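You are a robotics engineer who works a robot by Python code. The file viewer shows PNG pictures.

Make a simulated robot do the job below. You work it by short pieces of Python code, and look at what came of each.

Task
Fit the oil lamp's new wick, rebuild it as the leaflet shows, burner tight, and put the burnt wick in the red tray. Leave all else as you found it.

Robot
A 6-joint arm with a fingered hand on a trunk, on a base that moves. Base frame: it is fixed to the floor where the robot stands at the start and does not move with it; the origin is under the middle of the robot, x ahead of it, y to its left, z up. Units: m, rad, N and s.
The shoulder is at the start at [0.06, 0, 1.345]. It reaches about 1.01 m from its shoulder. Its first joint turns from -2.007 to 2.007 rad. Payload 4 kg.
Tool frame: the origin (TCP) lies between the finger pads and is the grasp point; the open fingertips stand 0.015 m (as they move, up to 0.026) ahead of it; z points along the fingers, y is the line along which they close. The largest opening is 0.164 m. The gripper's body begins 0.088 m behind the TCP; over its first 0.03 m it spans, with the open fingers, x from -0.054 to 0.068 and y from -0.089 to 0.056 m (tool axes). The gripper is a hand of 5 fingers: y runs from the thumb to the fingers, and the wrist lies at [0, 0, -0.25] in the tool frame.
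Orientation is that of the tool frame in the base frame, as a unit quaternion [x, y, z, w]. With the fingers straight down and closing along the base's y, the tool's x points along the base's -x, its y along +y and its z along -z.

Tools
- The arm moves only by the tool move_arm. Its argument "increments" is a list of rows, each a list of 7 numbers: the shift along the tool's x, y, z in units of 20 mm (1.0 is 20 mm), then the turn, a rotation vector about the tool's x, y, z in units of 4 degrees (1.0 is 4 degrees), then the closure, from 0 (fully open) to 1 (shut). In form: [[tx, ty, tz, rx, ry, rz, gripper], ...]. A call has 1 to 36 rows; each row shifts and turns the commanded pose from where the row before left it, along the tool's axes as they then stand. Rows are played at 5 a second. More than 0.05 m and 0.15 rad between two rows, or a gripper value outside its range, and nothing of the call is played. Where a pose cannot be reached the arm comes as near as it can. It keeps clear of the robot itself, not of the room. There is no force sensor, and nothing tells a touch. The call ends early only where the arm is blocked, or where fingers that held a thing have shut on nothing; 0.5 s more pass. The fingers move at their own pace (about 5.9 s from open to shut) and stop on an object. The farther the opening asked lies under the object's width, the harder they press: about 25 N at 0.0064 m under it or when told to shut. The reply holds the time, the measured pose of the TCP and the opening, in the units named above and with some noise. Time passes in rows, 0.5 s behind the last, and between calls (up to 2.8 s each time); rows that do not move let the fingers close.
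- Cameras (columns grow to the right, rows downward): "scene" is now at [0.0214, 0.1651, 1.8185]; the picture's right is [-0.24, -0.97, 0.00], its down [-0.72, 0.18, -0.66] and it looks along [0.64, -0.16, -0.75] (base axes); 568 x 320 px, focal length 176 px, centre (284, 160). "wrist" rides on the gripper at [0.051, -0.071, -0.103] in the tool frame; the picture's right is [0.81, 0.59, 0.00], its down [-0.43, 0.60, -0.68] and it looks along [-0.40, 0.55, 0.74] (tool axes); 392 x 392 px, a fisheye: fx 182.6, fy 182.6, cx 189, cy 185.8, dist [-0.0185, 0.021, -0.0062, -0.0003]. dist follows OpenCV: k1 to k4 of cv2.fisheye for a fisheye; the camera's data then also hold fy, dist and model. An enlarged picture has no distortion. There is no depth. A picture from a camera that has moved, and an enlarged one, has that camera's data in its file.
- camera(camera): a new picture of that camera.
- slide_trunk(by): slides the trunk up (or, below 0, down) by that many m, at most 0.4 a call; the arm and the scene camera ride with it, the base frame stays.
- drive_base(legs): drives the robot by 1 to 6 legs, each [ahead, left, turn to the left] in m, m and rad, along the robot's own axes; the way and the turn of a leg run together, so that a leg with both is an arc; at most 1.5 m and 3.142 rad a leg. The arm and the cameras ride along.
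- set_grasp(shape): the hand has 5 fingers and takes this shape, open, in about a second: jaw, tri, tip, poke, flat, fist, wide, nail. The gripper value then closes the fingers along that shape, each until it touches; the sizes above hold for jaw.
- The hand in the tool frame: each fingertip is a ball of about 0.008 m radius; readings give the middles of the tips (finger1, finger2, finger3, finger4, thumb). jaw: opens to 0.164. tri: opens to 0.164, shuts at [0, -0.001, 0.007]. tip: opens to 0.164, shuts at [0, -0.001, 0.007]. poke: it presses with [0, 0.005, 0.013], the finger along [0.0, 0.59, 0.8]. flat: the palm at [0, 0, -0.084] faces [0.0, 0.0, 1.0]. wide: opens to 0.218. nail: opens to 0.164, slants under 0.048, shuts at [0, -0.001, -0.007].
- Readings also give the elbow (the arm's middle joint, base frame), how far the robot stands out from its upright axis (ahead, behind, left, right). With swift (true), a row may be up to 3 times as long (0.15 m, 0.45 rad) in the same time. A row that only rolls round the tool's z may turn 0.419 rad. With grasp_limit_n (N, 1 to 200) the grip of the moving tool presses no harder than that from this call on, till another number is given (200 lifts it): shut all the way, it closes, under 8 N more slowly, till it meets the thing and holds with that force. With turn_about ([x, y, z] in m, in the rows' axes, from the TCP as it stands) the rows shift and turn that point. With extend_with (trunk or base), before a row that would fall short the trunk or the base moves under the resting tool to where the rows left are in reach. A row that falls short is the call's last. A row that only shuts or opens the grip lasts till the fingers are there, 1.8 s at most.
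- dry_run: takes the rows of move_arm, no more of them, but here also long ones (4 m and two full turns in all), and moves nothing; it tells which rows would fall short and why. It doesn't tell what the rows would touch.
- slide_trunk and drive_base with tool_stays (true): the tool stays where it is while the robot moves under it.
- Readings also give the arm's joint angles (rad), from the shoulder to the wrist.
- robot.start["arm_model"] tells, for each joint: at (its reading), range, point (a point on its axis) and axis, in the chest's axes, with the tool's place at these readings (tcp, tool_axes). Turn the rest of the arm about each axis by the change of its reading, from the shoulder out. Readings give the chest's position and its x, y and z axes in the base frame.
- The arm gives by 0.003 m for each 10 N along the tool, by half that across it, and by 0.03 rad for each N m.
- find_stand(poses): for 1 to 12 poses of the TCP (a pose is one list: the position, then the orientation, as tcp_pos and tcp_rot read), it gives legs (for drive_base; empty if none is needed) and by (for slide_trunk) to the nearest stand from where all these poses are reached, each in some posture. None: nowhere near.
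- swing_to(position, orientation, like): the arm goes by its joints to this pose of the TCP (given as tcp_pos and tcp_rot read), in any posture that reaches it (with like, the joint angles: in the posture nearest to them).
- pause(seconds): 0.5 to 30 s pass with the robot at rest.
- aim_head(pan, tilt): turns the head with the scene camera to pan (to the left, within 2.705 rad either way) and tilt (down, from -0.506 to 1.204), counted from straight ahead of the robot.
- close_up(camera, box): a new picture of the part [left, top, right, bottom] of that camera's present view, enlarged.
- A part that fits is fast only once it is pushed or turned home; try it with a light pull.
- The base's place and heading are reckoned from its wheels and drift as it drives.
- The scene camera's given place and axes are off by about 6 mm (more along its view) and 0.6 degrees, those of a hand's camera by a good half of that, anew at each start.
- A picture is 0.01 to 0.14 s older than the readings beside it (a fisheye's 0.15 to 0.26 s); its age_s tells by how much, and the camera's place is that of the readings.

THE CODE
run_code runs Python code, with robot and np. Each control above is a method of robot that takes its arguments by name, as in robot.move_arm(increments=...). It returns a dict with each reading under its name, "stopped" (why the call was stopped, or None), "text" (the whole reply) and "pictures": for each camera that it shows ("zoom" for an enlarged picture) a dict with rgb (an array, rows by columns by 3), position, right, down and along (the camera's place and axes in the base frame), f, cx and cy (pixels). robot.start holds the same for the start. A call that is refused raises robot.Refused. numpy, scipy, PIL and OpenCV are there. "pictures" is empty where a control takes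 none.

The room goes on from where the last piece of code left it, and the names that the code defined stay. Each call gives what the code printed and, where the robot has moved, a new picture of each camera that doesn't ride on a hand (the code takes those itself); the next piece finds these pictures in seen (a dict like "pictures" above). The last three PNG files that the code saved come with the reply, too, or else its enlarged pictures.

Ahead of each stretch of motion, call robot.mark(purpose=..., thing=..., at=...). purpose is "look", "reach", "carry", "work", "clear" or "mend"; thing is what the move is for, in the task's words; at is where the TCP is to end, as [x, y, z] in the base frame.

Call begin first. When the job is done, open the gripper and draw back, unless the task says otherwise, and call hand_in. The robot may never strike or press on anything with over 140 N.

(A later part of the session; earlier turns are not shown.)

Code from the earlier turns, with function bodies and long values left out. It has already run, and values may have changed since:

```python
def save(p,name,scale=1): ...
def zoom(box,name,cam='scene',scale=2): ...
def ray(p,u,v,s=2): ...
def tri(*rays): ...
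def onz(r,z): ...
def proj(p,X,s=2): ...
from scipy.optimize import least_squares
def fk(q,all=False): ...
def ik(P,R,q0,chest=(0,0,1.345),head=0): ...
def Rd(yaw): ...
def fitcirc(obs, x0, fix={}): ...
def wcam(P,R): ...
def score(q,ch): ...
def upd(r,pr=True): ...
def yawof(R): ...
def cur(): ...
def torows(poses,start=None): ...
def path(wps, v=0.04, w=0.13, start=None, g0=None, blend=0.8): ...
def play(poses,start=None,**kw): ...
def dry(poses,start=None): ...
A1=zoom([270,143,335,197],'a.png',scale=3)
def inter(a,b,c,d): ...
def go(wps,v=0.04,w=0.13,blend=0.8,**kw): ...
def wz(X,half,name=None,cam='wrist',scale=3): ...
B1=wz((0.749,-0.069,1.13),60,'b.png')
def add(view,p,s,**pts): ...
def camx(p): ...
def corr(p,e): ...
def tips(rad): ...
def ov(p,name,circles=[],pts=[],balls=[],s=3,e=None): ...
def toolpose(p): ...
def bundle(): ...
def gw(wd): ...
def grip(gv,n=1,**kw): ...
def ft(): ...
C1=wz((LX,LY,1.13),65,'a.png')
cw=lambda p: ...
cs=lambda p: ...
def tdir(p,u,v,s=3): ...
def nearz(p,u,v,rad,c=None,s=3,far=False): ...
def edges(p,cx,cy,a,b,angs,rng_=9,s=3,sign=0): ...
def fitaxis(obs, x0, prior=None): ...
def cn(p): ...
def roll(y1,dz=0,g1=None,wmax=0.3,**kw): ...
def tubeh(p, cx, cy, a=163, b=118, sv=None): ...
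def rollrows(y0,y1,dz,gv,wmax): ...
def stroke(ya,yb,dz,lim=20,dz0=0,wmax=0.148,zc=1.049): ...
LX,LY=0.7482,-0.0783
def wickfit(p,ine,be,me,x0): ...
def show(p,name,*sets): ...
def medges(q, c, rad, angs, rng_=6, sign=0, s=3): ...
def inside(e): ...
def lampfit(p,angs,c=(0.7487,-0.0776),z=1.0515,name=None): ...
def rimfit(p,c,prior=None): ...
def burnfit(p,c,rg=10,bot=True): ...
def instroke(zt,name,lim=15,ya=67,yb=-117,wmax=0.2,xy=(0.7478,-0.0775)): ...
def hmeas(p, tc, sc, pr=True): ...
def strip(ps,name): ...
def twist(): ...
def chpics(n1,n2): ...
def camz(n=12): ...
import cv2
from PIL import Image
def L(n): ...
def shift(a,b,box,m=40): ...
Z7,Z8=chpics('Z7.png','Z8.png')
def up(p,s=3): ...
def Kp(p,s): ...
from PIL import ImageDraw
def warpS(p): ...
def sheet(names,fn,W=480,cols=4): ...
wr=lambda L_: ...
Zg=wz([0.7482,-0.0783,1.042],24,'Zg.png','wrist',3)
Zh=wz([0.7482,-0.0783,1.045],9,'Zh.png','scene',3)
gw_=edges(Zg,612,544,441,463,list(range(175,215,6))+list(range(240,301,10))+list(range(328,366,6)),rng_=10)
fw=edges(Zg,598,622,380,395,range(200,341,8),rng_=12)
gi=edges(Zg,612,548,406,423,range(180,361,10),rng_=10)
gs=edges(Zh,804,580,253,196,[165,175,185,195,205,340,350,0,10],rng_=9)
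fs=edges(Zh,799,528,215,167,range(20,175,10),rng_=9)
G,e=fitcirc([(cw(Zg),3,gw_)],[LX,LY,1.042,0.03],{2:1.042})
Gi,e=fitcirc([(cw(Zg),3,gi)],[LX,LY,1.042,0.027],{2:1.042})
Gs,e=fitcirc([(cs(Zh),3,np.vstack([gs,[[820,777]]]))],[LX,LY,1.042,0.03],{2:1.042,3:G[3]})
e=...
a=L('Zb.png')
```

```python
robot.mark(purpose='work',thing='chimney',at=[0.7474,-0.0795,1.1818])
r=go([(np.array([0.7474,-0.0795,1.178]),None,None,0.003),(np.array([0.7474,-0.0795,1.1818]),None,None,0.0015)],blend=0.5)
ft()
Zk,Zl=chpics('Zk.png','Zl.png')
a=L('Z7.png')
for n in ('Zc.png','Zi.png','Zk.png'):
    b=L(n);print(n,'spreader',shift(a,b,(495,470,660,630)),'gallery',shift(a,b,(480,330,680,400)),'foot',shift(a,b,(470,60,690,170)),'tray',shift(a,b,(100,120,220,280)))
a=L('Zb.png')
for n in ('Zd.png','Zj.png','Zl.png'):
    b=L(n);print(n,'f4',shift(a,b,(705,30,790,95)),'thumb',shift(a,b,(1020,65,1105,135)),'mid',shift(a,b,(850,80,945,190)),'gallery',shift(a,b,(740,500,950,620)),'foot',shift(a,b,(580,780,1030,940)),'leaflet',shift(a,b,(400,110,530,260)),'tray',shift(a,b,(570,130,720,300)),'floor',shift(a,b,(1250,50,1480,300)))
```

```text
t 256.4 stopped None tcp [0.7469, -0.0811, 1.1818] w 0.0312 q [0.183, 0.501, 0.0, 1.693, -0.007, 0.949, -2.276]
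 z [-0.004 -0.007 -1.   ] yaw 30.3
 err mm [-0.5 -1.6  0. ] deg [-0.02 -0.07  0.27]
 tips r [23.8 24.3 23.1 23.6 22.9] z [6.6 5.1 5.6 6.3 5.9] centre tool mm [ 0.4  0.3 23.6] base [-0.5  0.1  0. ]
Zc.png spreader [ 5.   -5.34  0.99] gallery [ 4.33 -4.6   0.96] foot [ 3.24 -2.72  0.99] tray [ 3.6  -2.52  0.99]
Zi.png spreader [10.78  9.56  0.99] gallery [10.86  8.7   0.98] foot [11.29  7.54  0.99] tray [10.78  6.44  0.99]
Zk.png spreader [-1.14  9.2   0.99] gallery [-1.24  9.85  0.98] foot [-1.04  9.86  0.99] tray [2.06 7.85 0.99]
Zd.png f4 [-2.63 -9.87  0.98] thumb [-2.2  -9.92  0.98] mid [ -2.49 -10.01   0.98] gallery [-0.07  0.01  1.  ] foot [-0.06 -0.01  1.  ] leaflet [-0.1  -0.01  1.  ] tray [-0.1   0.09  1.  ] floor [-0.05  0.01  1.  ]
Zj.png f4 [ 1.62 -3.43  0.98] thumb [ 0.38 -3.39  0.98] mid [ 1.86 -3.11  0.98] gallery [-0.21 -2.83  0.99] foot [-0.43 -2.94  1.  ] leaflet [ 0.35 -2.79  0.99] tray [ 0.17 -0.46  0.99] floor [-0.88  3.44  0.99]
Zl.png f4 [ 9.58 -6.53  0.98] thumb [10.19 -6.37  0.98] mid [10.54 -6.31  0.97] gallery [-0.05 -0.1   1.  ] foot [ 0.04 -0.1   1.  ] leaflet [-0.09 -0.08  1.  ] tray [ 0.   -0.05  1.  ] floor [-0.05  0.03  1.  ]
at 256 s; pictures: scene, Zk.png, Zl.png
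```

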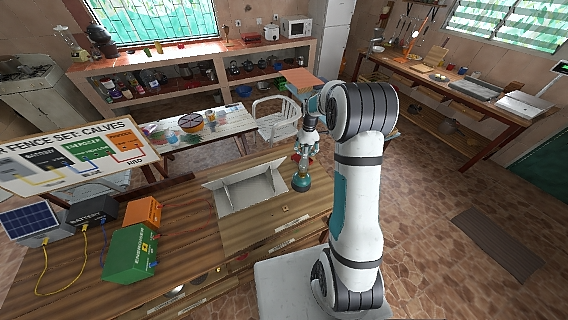

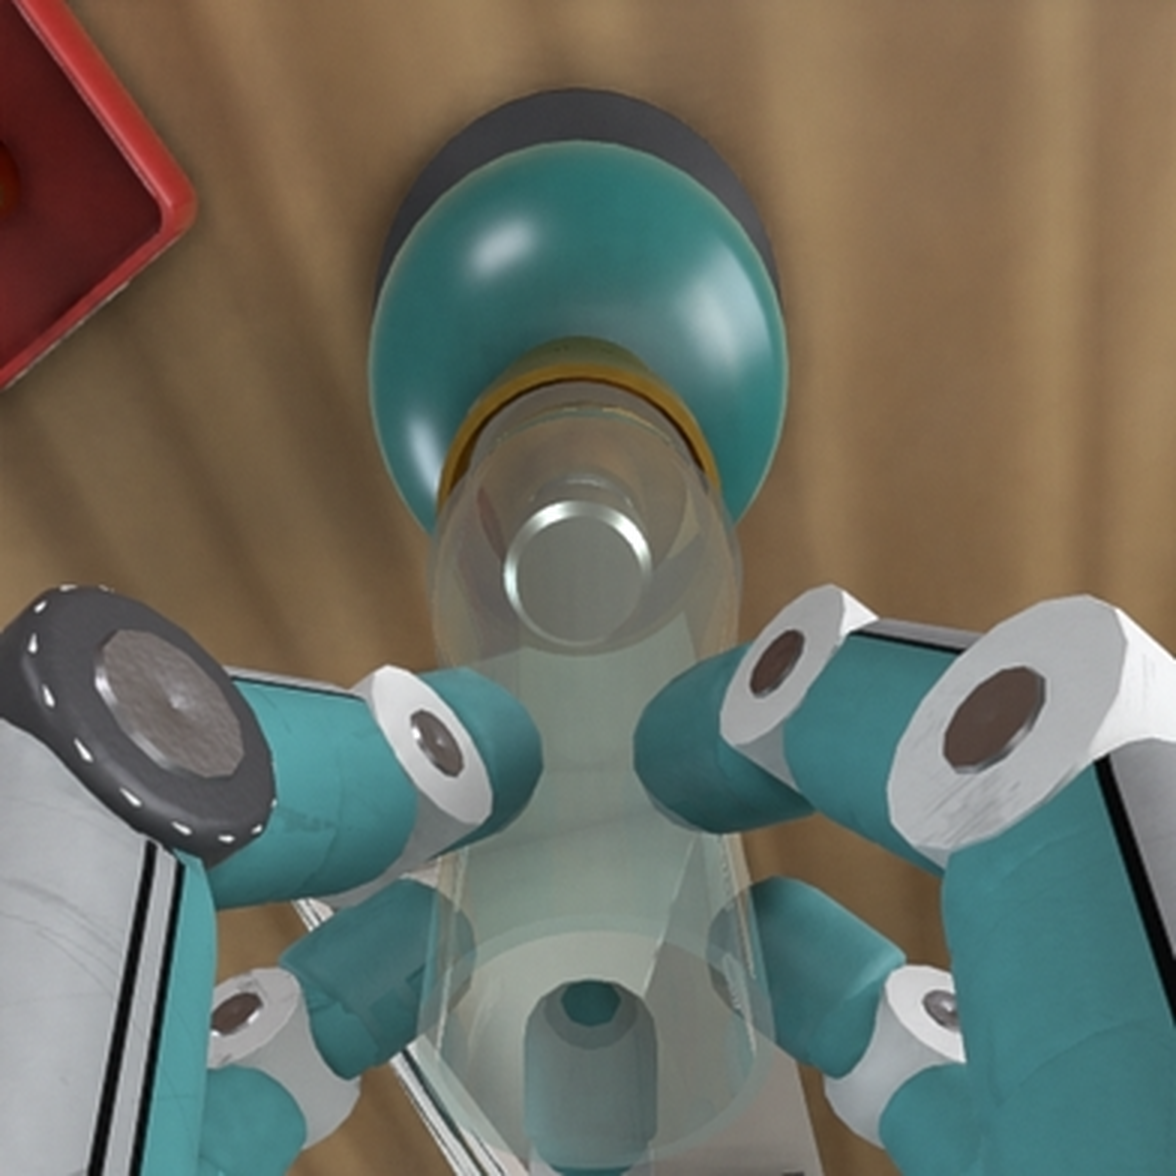

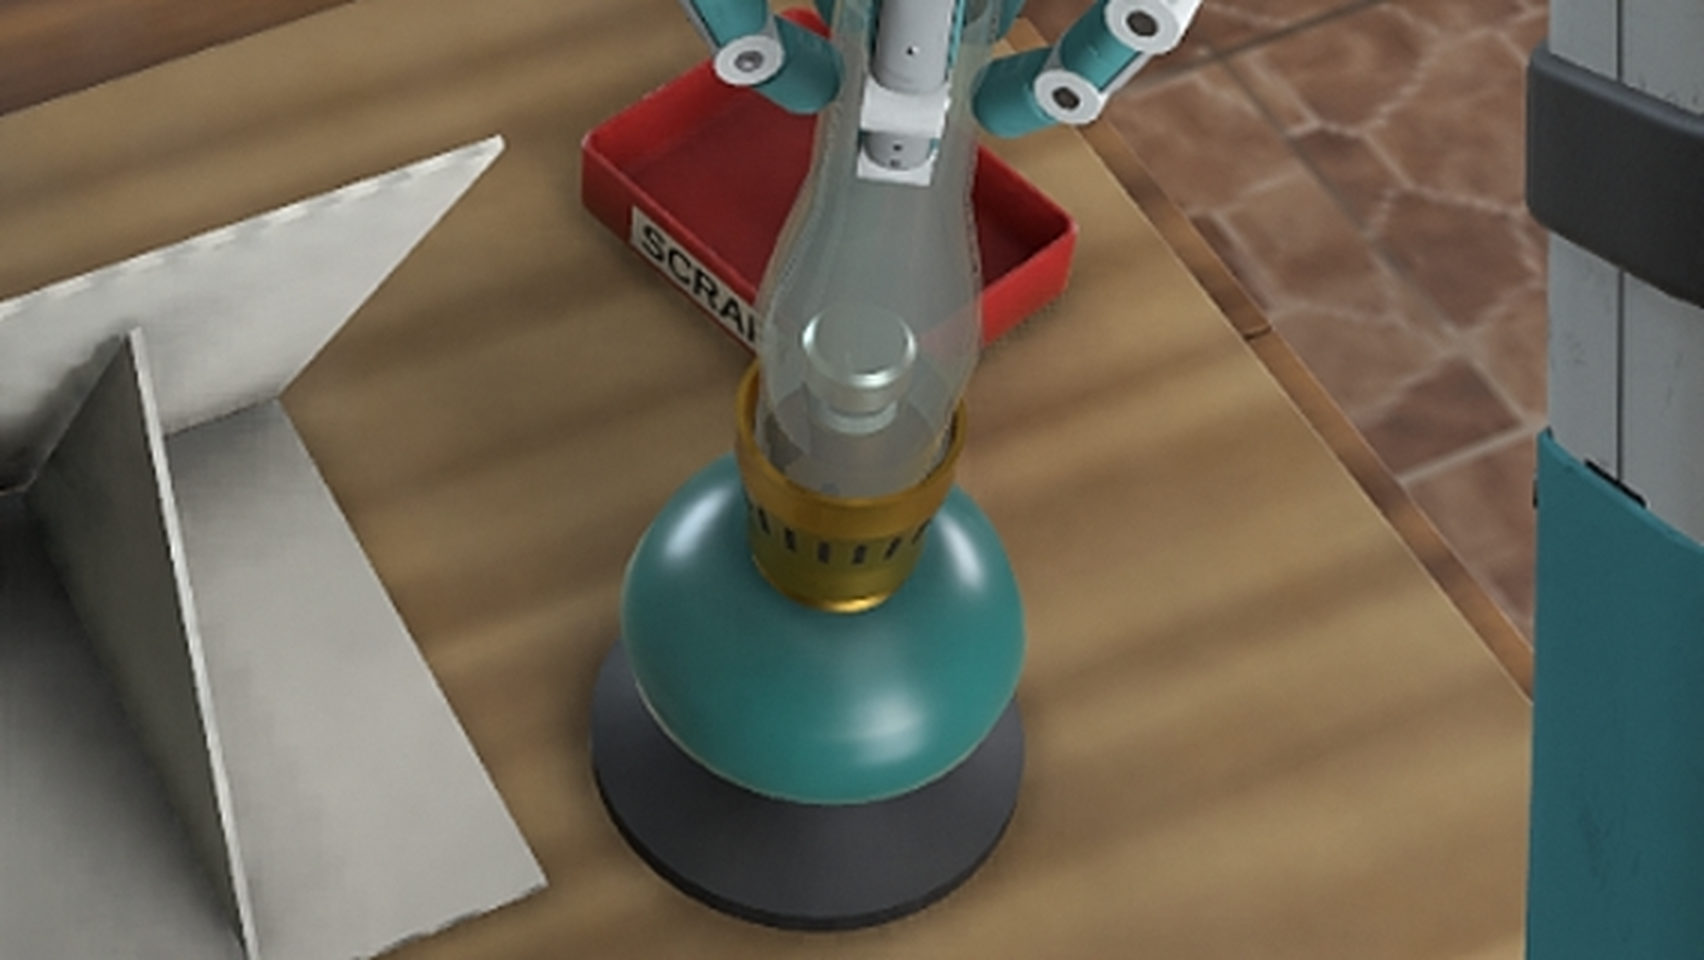

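```python
from scipy.ndimage import map_coordinates, gaussian_filter1d
def rect(p,z=1.042,c=(0.7482,-0.0783),S=12000,H_=520):
    q=cw(p);c=np.r_[c,z];dn=c-q['position'];dn[2]=0;dn/=np.linalg.norm(dn);rt=np.cross(dn,[0,0,-1.])
    uu,vv=np.meshgrid((np.arange(1000)-500)/S,(np.arange(H_)-410)/S)
    X=c+uu[...,None]*rt+vv[...,None]*dn
    m=proj(q,X.reshape(-1,3),1).reshape(H_,1000,2).astype(np.float32)
    return cv2.remap(p['rgb'].astype(np.uint8),m[...,0],m[...,1],cv2.INTER_CUBIC),rt
ims=[]
for n in ['B1','C1','Y1','Z3','Z5','Z7','Za','Zc','Zi','Zk']:
    p=globals()[n];q=cw(p);c=[0.7482,-0.0783]
    for rg in (9,4):
        t=np.radians(np.arange(0,360,3));u=proj(q,np.c_[c[0]+0.0298*np.cos(t),c[1]+0.0298*np.sin(t),0*t+1.042],3);m=(u.max(0)+u.min(0))/2;h=(u.max(0)-u.min(0))/2
        e=edges(p,m[0],m[1],h[0],h[1],list(range(194,222,4))+list(range(320,348,4)),rng_=rg)
        G,er=fitcirc([(q,3,e)],[c[0],c[1],1.042,0.03],{2:1.042,3:0.0298});c=G[:2]
    w,rt=rect(p,c=c,H_=700);b=w[...,2].astype(float);out=[]
    for row in (200,230,260):
        pr=gaussian_filter1d(b[row-3:row+4].mean(0),2,order=1);hw=int(np.sqrt(335**2-(410-row)**2))
        l=500-hw+pr[500-hw:500-hw+90].argmax();r_=500+hw-90+pr[500+hw-90:500+hw].argmin();out.append((round((l+r_-1000)/24,2),round((r_-l)/24,2)))
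    print(n,G,er,[(float(a),float(b)) for a,b in out])
    w=np.clip(w*1.5,0,255).astype(np.uint8);cv2.putText(w,n,(10,40),0,1.5,(255,255,0),3);ims.append(cv2.resize(w,(400,280),interpolation=cv2.INTER_AREA))
Image.fromarray(np.vstack([np.hstack(ims[:5]),np.hstack(ims[5:])])).save('a.png')
S_=[]
for n in ['A1','B2','C2','Y2','Z4','Z6','Z8','Zb','Zj','Zl']:
    p=globals()[n];H=np.array([[1,0,-1440],[0,1,-560],[0,0,1]])@Kp(Zl,6)@np.linalg.inv(Kp(p,3))
    w=np.clip(cv2.warpPerspective(np.array(up(p)),H,(560,560),flags=cv2.INTER_CUBIC)*1.5,0,255).astype(np.uint8);cv2.putText(w,n,(10,40),0,1.2,(255,255,0),2);S_.append(cv2.resize(w,(400,400),interpolation=cv2.INTER_AREA))
Image.fromarray(np.vstack([np.hstack(S_[:5]),np.hstack(S_[5:])])).save('b.png')
```

```text
B1 [ 0.7477 -0.0777  1.042   0.0298] 0.0001 [(0.08, 19.25), (0.04, 21.12), (0.04, 23.71)]
C1 [ 0.7472 -0.0782  1.042   0.0298] 0.0003 [(0.0, 19.08), (-0.04, 20.88), (-0.04, 22.12)]
Y1 [ 0.7486 -0.0771  1.042   0.0298] 0.0004 [(-0.96, 20.79), (-1.12, 22.38), (-1.21, 23.38)]
Z3 [ 0.7488 -0.0766  1.042   0.0298] 0.0005 [(0.04, 19.96), (1.04, 22.38), (0.75, 24.08)]
Z5 [ 0.7492 -0.0769  1.042   0.0298] 0.0005 [(0.08, 19.75), (1.17, 22.25), (0.92, 23.92)]
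Z7 [ 0.7493 -0.077   1.042   0.0298] 0.0005 [(0.58, 20.08), (1.38, 22.04), (0.54, 22.21)]
Za [ 0.7493 -0.0769  1.042   0.0298] 0.0005 [(-0.12, 19.29), (1.38, 22.04), (1.54, 23.04)]
Zc [ 0.749  -0.0774  1.042   0.0298] 0.0004 [(0.96, 20.54), (0.96, 21.88), (1.0, 22.75)]
Zi [ 0.7484 -0.0776  1.042   0.0298] 0.0004 [(0.21, 20.21), (1.12, 22.29), (1.12, 23.71)]
Zk [ 0.7483 -0.0792  1.042   0.0298] 0.0003 [(0.0, 19.17), (0.25, 20.92), (0.42, 22.25)]
at 256 s; pictures: a.png, b.png
```

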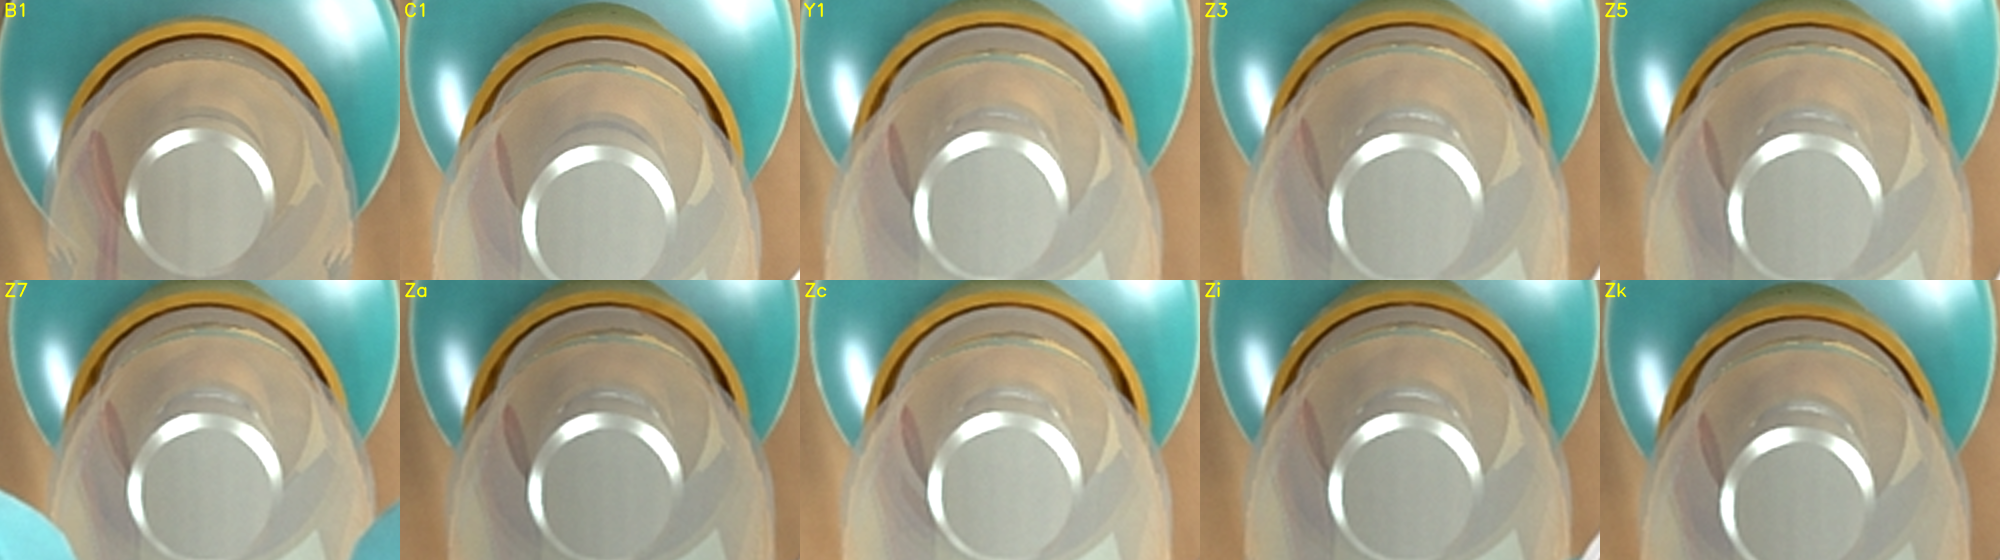

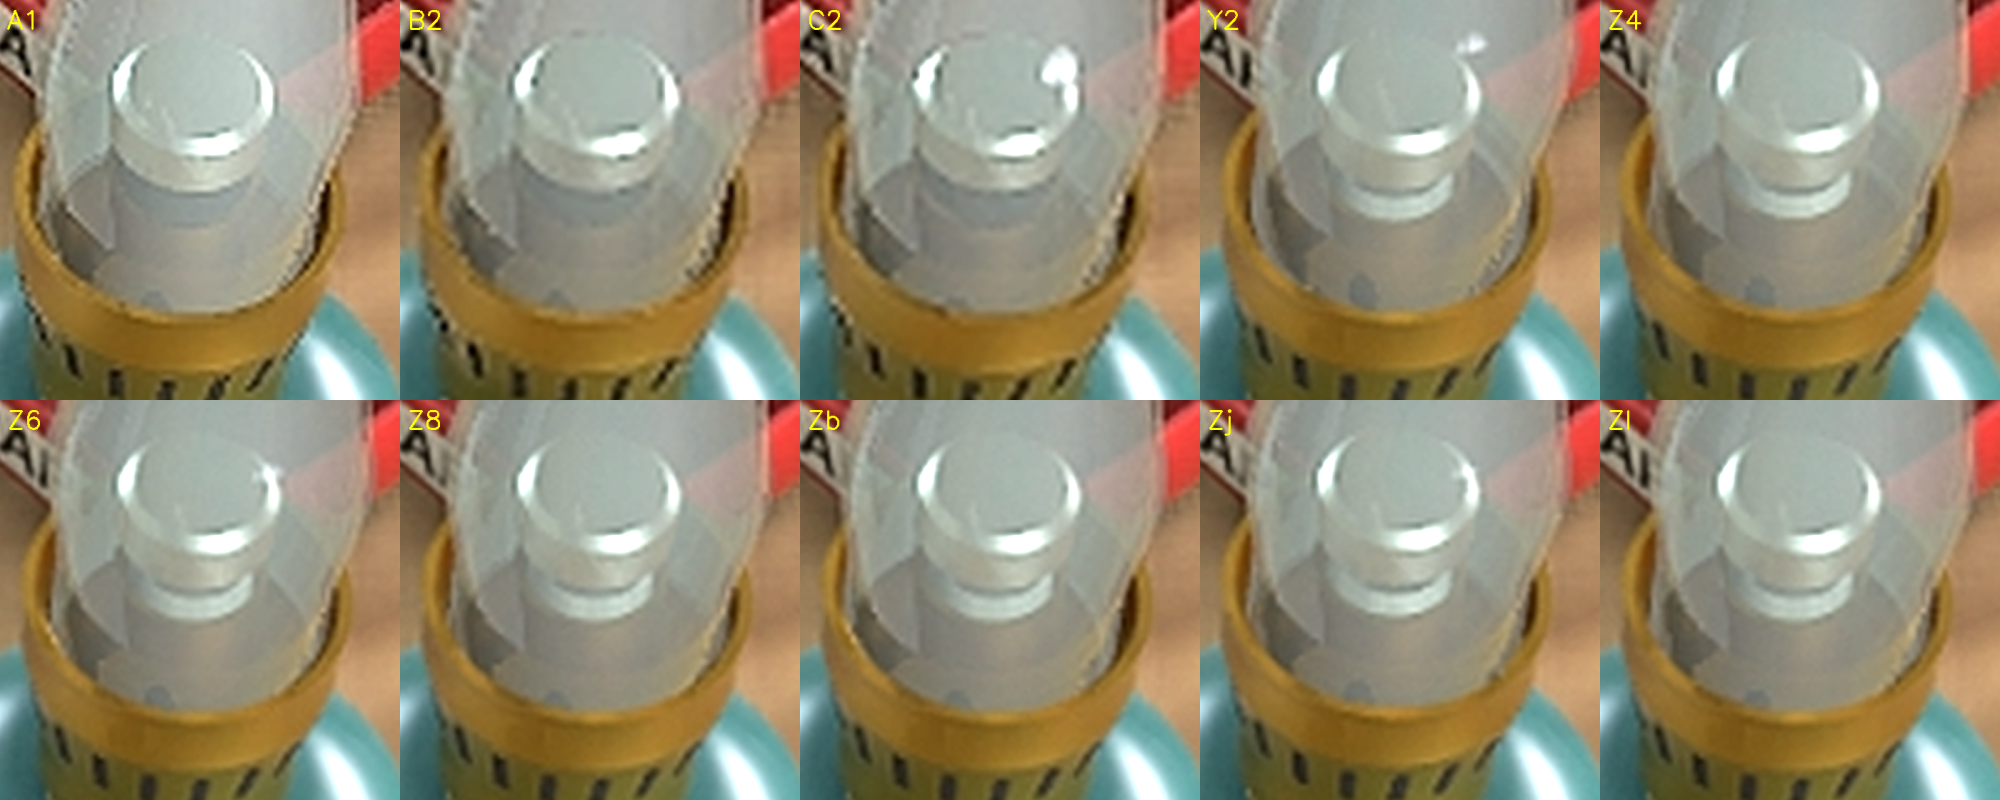

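```python
ims=[]
def cross(pr,lo,hi,sgn):
    d=sgn*gaussian_filter1d(pr,2,order=1);i=lo+d[lo:hi].argmax();return i+0.5*(d[i-1]-d[i+1])/(d[i-1]-2*d[i]+d[i+1])
for n in ['B1','C1','Y1','Z3','Z5','Z7','Z10','Za','Zc','Zi','Zk']:
    p=globals()[n];w,rt=rect(p,H_=800);f=w.astype(float);rg=f[...,0]-f[...,1]
    pts=[]
    for row in range(230,291,10):
        pr=rg[row-2:row+3].mean(0);hw=int(np.sqrt(357**2-(410-row)**2))
        pts+=[(cross(pr,500-hw-45,500-hw+45,1),row),(cross(pr,500+hw-45,500+hw+45,-1),row)]
    pts=np.array(pts);s=least_squares(lambda x:np.hypot(pts[:,0]-x[0],pts[:,1]-x[1])-357.6,[500,410],loss='soft_l1');cx,cy=s.x
    out=[]
    for a_ in (40,45,50):
        rr=[]
        for sg in (-1,1):
            k=np.arange(260,345);pr=0
            for da in (-1.5,0,1.5):
                t=np.radians(a_+da);pr=pr+map_coordinates(f[...,2],[cy-k*np.cos(t),cx+sg*k*np.sin(t)],order=1)
            rr.append((260+cross(pr,25,78,-1))/12)
        out.append((round(float((rr[1]-rr[0])/2/np.sin(np.radians(a_))),2),round(float(np.mean(rr)),2)))
    print(n,np.round(s.x,1),round(np.abs(s.fun).max(),1),out)
    w=np.clip(w*1.5,0,255).astype(np.uint8);w=cv2.warpAffine(w,np.float32([[1,0,400-cx],[0,1,390-cy]]),(800,360));cv2.putText(w,n,(10,40),0,1.5,(255,255,0),3);cv2.circle(w,(400,390),358,(255,0,0),1);ims.append(cv2.resize(w,(640,288),interpolation=cv2.INTER_AREA))
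ims.append(0*ims[0])
Image.fromarray(np.vstack([np.hstack(ims[i:i+3]) for i in (0,3,6,9)])).save('a.png')
```

```text
B1 [508.1 415.2] 1.9 [(-0.0, 25.97), (-0.03, 25.95), (-0.08, 25.88)]
C1 [512.8 413.6] 1.5 [(-0.08, 26.09), (-0.06, 26.07), (-0.14, 26.03)]
Y1 [481.8 396.1] 1.7 [(0.0, 26.1), (-0.02, 26.04), (-0.03, 25.97)]
Z3 [512.6 401.5] 2.1 [(-0.11, 26.17), (-0.11, 26.13), (-0.16, 26.14)]
Z5 [508.2 398.8] 2.0 [(-0.06, 26.1), (-0.09, 26.06), (-0.1, 26.02)]
Z7 [506.6 400.2] 2.1 [(-0.19, 26.18), (-0.18, 26.19), (-0.19, 26.13)]
Z10 [505.9 399.7] 0.7 [(-0.03, 26.05), (-0.02, 26.04), (-0.02, 25.97)]
Za [506.5 398.1] 2.7 [(-0.05, 26.13), (-0.04, 26.09), (-0.05, 25.92)]
Zc [509.  393.2] 2.0 [(-0.26, 26.04), (-0.19, 25.99), (-0.17, 25.85)]
Zi [516.1 389.2] 2.9 [(-0.18, 26.2), (-0.16, 26.19), (-0.17, 26.16)]
Zk [498.9 401.5] 2.7 [(-0.15, 26.12), (-0.13, 26.07), (-0.02, 25.97)]
at 256 s; pictures: a.png
```

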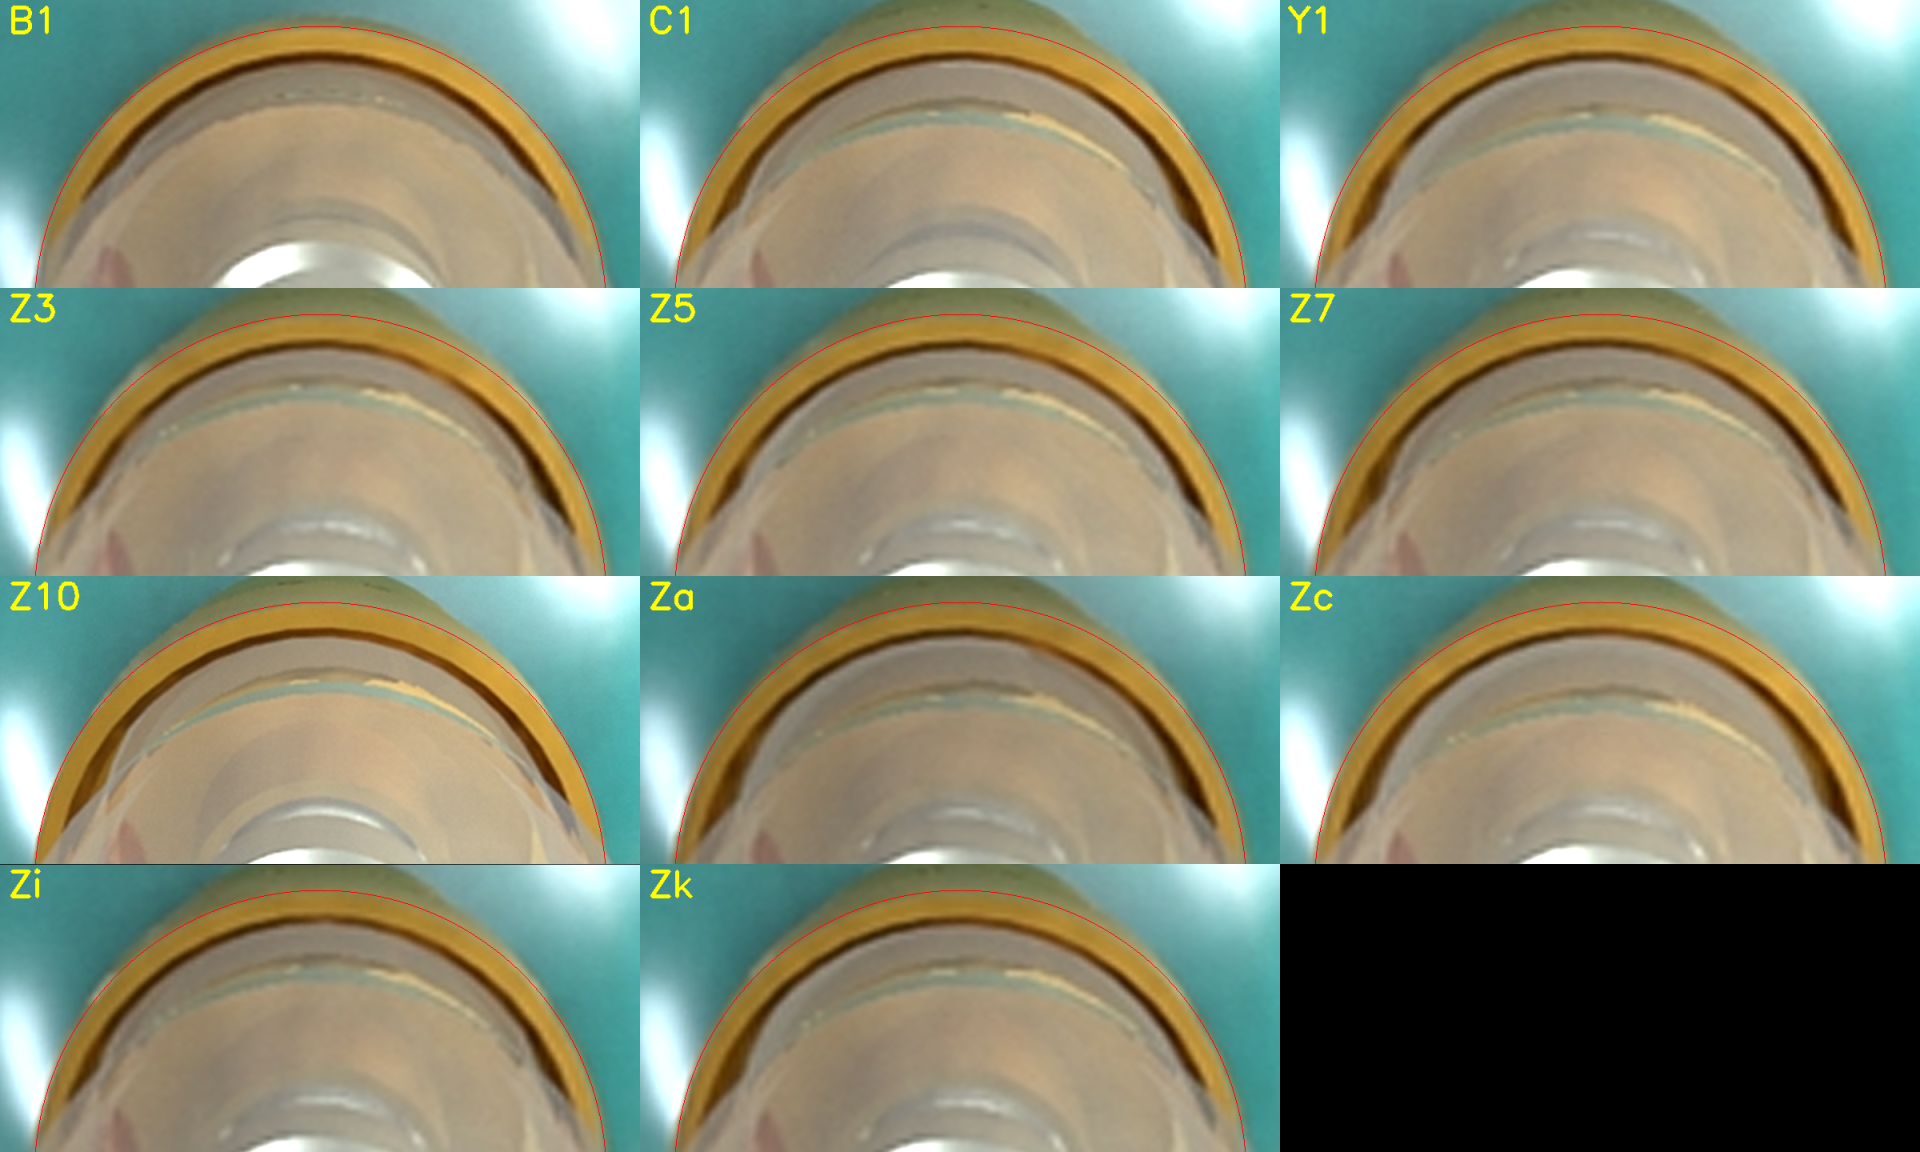

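```python
def galfit(p):
    q=cw(p);w,rt=rect(p,H_=800);f=w.astype(float);rg=f[...,0]-f[...,1];pts=[]
    for row in range(230,291,10):
        pr=rg[row-2:row+3].mean(0);hw=int(np.sqrt(357**2-(410-row)**2))
        pts+=[(cross(pr,500-hw-45,500-hw+45,1),row),(cross(pr,500+hw-45,500+hw+45,-1),row)]
    pts=np.array(pts);s=least_squares(lambda x:np.hypot(pts[:,0]-x[0],pts[:,1]-x[1])-357.6,[500,410],loss='soft_l1')
    dn=np.cross([0,0,-1.],rt);return np.array([0.7482,-0.0783,1.042])+rt*(s.x[0]-500)/12000+dn*(s.x[1]-410)/12000
def show(p,L_,box,s=2):
    im=up(p).crop(box);im=Image.fromarray(np.clip((np.array(im.resize((im.width*s,im.height*s),Image.LANCZOS)).astype(float)-60)*2.2,0,255).astype(np.uint8));d=ImageDraw.Draw(im)
    for u,v in L_: u=(u-box[0]+.5)*s;v=(v-box[1]+.5)*s;d.ellipse((u-2,v-2,u+2,v+2),fill=(255,0,0))
    return im
eB=edges(B1,603,822,173,158,range(0,360,12),rng_=5)
eZ=edges(Z7,594,1031,178,125,list(range(10,70,10))+list(range(120,180,10))+list(range(215,330,10)),rng_=6)
eC=edges(C1,*( (Kp(C1,3)@np.linalg.inv(Kp(Z7,3))@[588,1031.5,1])[:2]),180*C1['f']/Z7['f'],127.5*C1['f']/Z7['f'],list(range(10,70,10))+list(range(120,180,10))+list(range(215,330,10)),rng_=7)
im=Image.new('RGB',(1900,1400));im.paste(show(B1,eB,(400,640,800,1000)),(0,0));im.paste(show(Z7,eZ,(390,880,800,1176)),(900,0));im.paste(show(C1,eC,(350,830,850,1176)),(0,720));im.save('a.png')
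for n,p,e in (('B1',B1,eB),('C1',C1,eC),('Z7',Z7,eZ)):
    g=galfit(p);print(n,'gal',g.round(4))
    print('   free r=.0185',[(np.round((F[:3]-g)*1000,1),er) for F,er in [fitcirc([(cw(p),3,e)],[LX,LY,1.197,0.0185],{3:0.0185})]])
    for z in (1.197,1.198,1.199):
        F,er=fitcirc([(cw(p),3,e)],[LX,LY,z,0.0185],{2:z});print('   ',z,np.round((F[:2]-g[:2])*1000,1),F[3],er)
```

```text
B1 gal [ 0.7476 -0.0778  1.042 ]
   free r=.0185 [(array([ 1.000e-01, -0.000e+00,  1.561e+02]), 0.0004)]
    1.197 [0.2 0.5] 0.0186 0.0004
    1.198 [ 0.1 -0. ] 0.0185 0.0004
    1.199 [ 0.1 -0.5] 0.0184 0.0004
C1 gal [ 0.7472 -0.0779  1.042 ]
   free r=.0185 [(array([  1.8,  -2.2, 157.2]), 0.0008)]
    1.197 [2. 0.] 0.019 0.0008
    1.198 [ 1.9 -1. ] 0.0188 0.0008
    1.199 [ 1.8 -2. ] 0.0185 0.0008
Z7 gal [ 0.7476 -0.0791  1.042 ]
   free r=.0185 [(array([ -0.3,   0.2, 156.3]), 0.0003)]
    1.197 [-0.2  1.5] 0.0188 0.0003
    1.198 [-0.3  0.5] 0.0186 0.0003
    1.199 [-0.4 -0.5] 0.0184 0.0003
at 256 s; pictures: a.png
```

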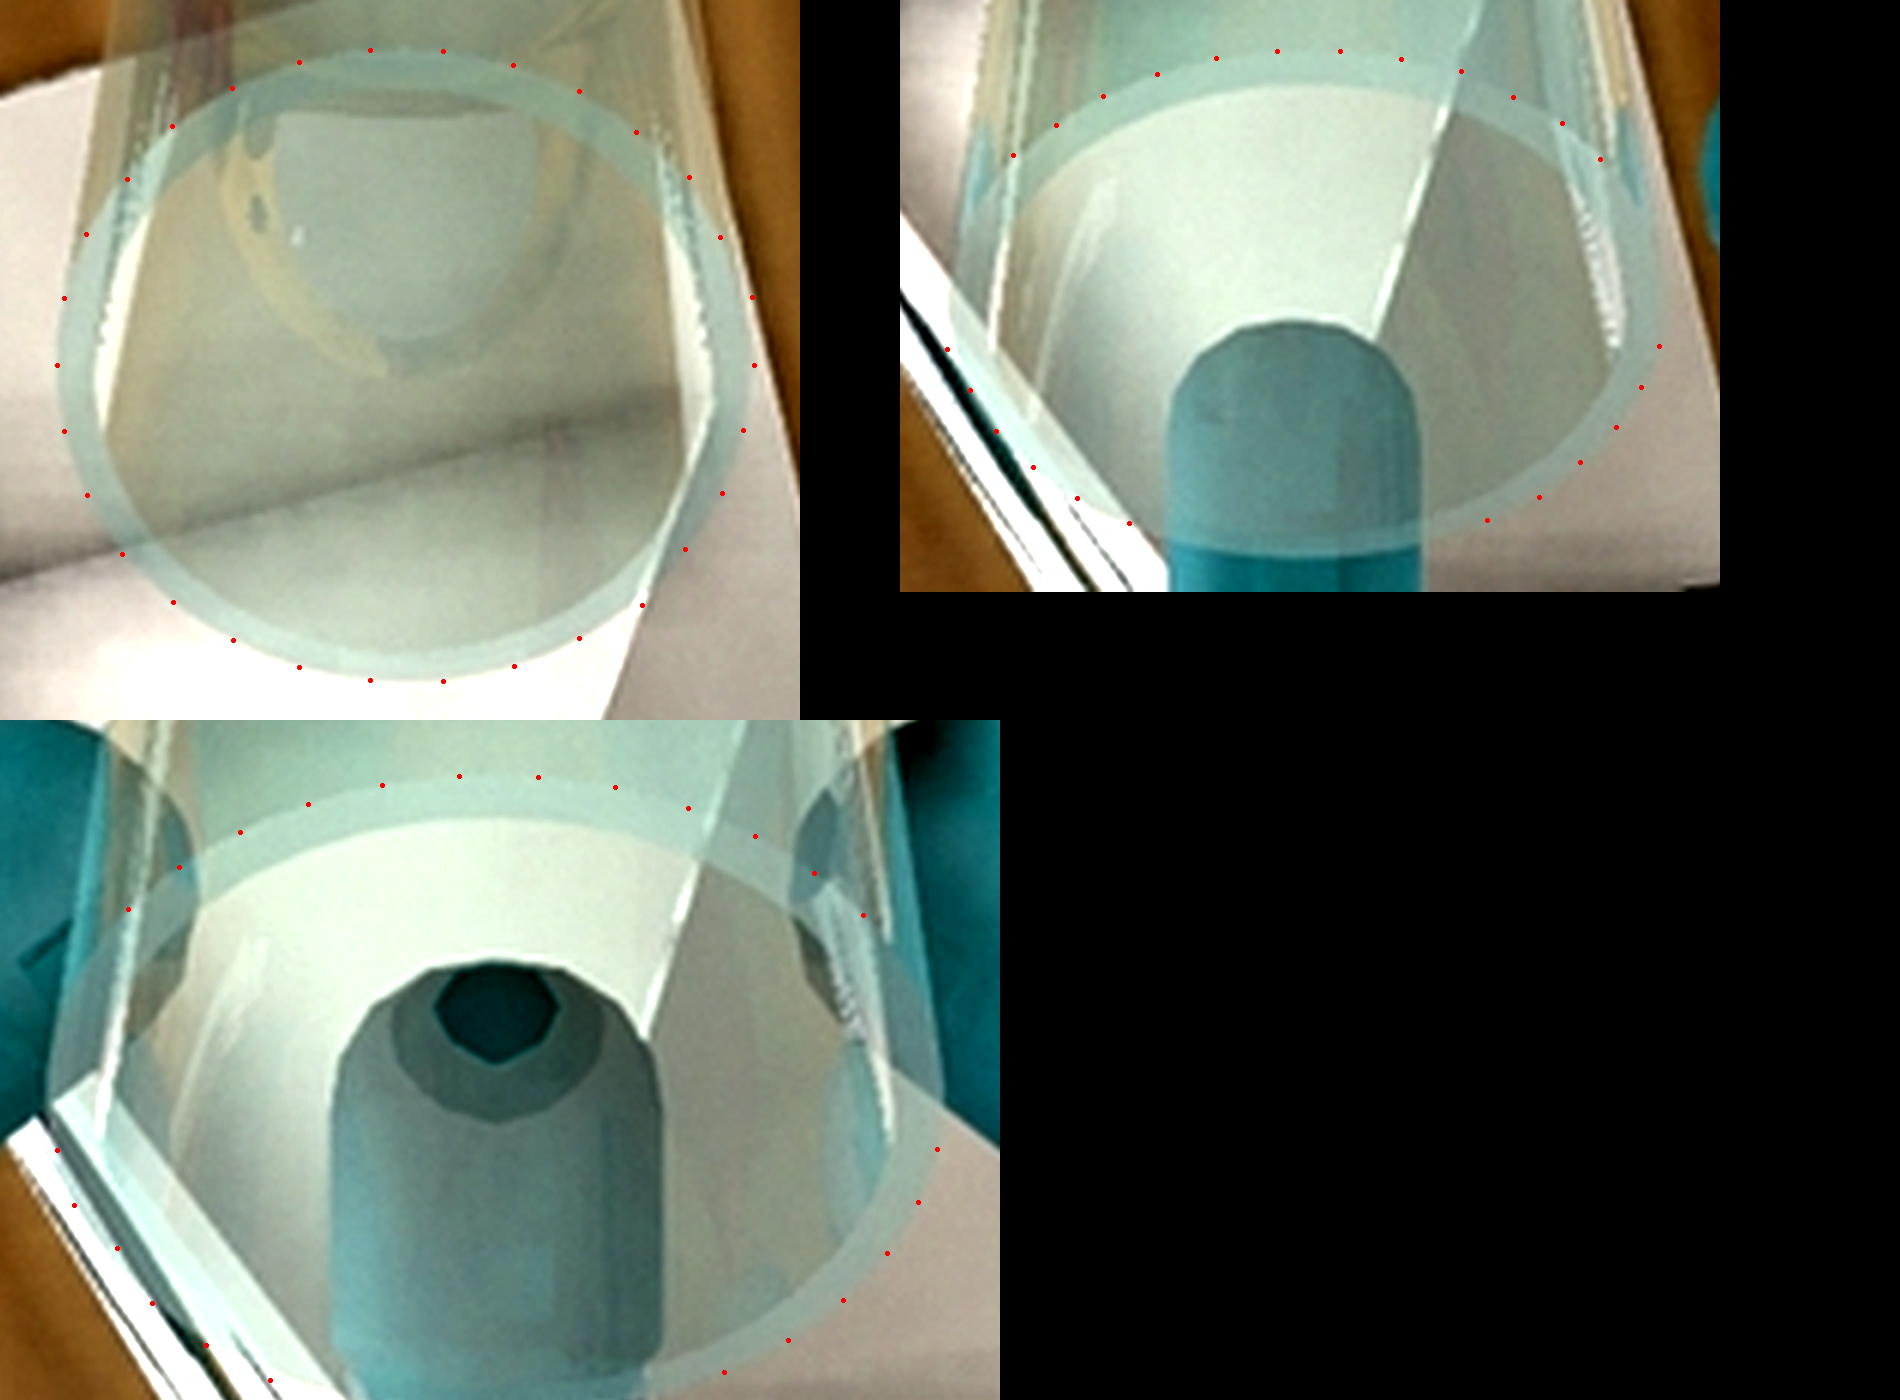

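```python
robot.mark(purpose='work',thing='chimney',at=[0.7482,-0.0784,1.1765])
r=go([(np.array([0.7482,-0.0784,1.1765]),None,None,0.0025)],blend=0.5)
robot.mark(purpose='clear',thing='chimney',at=[0.56,-0.28,1.29])
grip(gw(0.056))
Zm,Zn=chpics('Zm.png','Zn.png')
d=shift(L('Z7.png'),L('Zm.png'),(520,890,680,950));print(d)
e=edges(Zm,594+d[0],1031+d[1],178,125,list(range(10,70,10))+list(range(120,180,10))+list(range(215,330,10)),rng_=6)
g=galfit(Zm);F,er=fitcirc([(cw(Zm),3,e)],[LX,LY,1.197,0.0185],{3:0.0185});print(np.round((F[:3]-g)*1000,1),er)
```

```text
t 257.4 stopped None tcp [0.7485, -0.0781, 1.1777] w 0.0312 q [0.178, 0.506, 0.0, 1.691, -0.009, 0.944, -2.271]
 z [-0.004 -0.007 -1.   ] yaw 30.3
 err mm [0.3 0.3 1.2] deg [-0.02 -0.07  0.27]
t 258.8 stopped None tcp [0.7481, -0.0781, 1.1754] w 0.0564 q [0.18, 0.51, 0.0, 1.691, -0.007, 0.942, -2.272]
 z [-0.004 -0.007 -1.   ] yaw 30.3
 tips r [35.8 35.6 35.8 36.3 36.2] z [6.8 6.5 6.3 7.1 5.8] centre tool mm [-0.2 -0.3 36. ] base [ 0.3 -0.1 -0. ]
[-4.98 31.    0.92]
[  1.    2.3 154.5] 0.0009
at 259 s; pictures: scene, Zm.png, Zn.png
```

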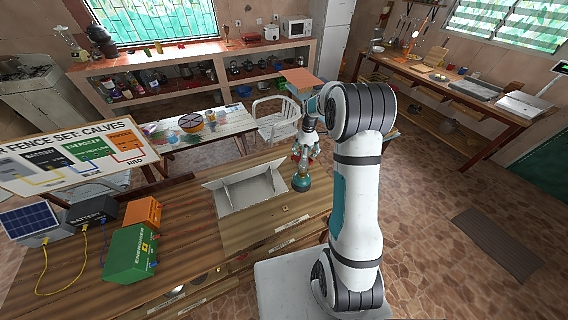

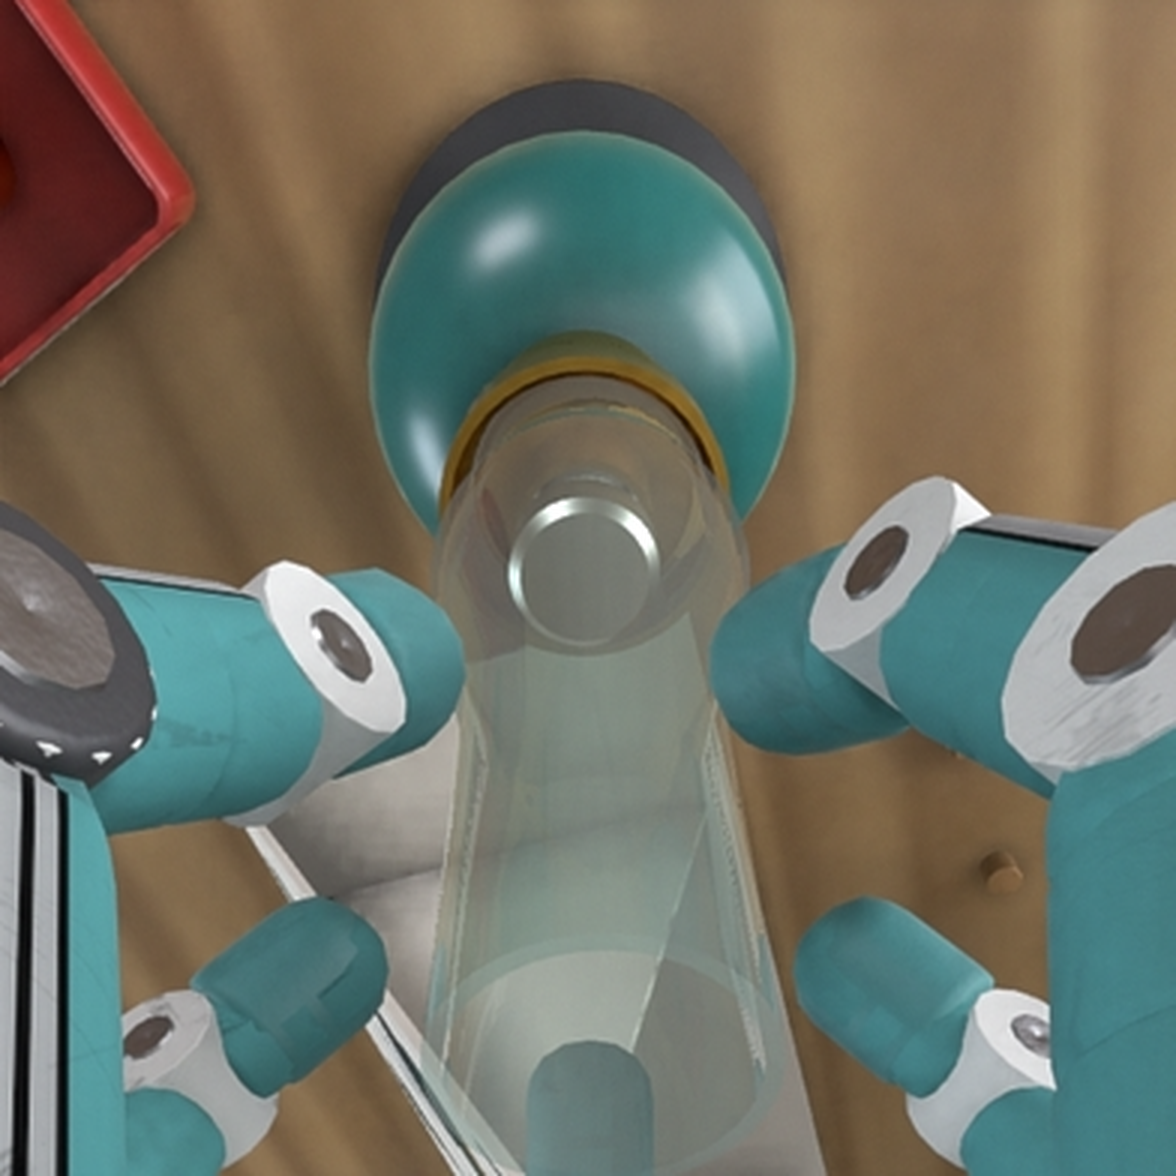

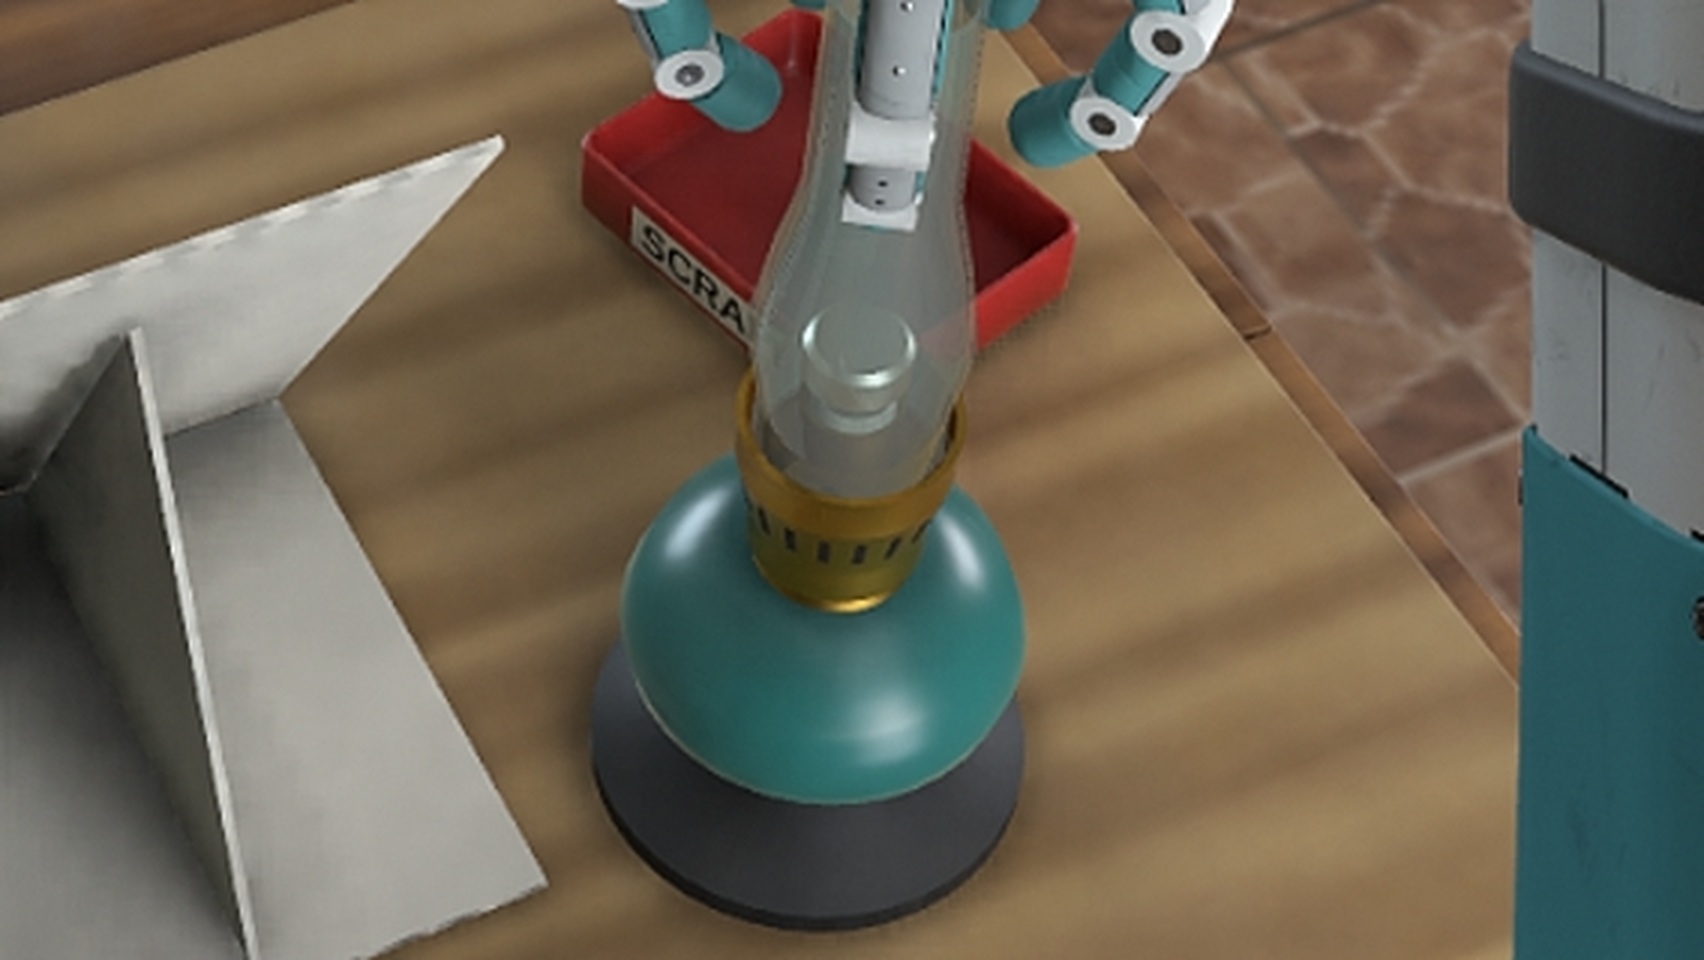

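```python
wps=[(np.array([0.7482,-0.0784,1.245]),None,gw(0.062),0.018),(np.array([0.735,-0.092,1.272]),None,gw(0.074),0.025),(np.array([0.56,-0.28,1.29]),None,0.0,0.035)]
r=go(wps)
Zo=zoom([270,143,335,197],'Zo.png','scene',3)
a=up(A1).crop((620,20,1080,900));b=up(Zo).crop((620,20,1080,900))
im=Image.new('RGB',(920,880));im.paste(a,(0,0));im.paste(b,(460,0));im.resize((1380,1320),Image.LANCZOS).save('a.png')
A=np.array(up(A1).convert('L')).astype(np.float32);B=L('Zo.png')
print('rim',shift(A,B,(835,60,975,175),15),'gallery',shift(A,B,(760,440,955,560),15),'spreader',shift(A,B,(810,370,915,445),15),'font',shift(A,B,(660,620,1020,790),15),'tray',shift(A,B,(630,220,760,370),15))
Zp=wz([0.80,-0.10,1.03],60,'Zp.png','wrist',3)
```

```text
t 264.9 stopped None tcp [0.5634, -0.2832, 1.289] w 0.1634 q [0.696, 0.155, 0.0, 1.885, -0.009, 1.101, -2.791]
 z [-0.007 -0.006 -1.   ] yaw 30.3
 err mm [ 3.4 -3.2 -1. ] deg [0.06 0.07 0.27]
rim [0.52 0.43 0.89] gallery [ 1.05 -2.4   0.86] spreader [ 0.49 -2.63  0.95] font [ 1.7  -2.43  0.99] tray [ 0.09 -0.26  0.97]
at 265 s; pictures: scene, Zo.png, a.png, Zp.png
```

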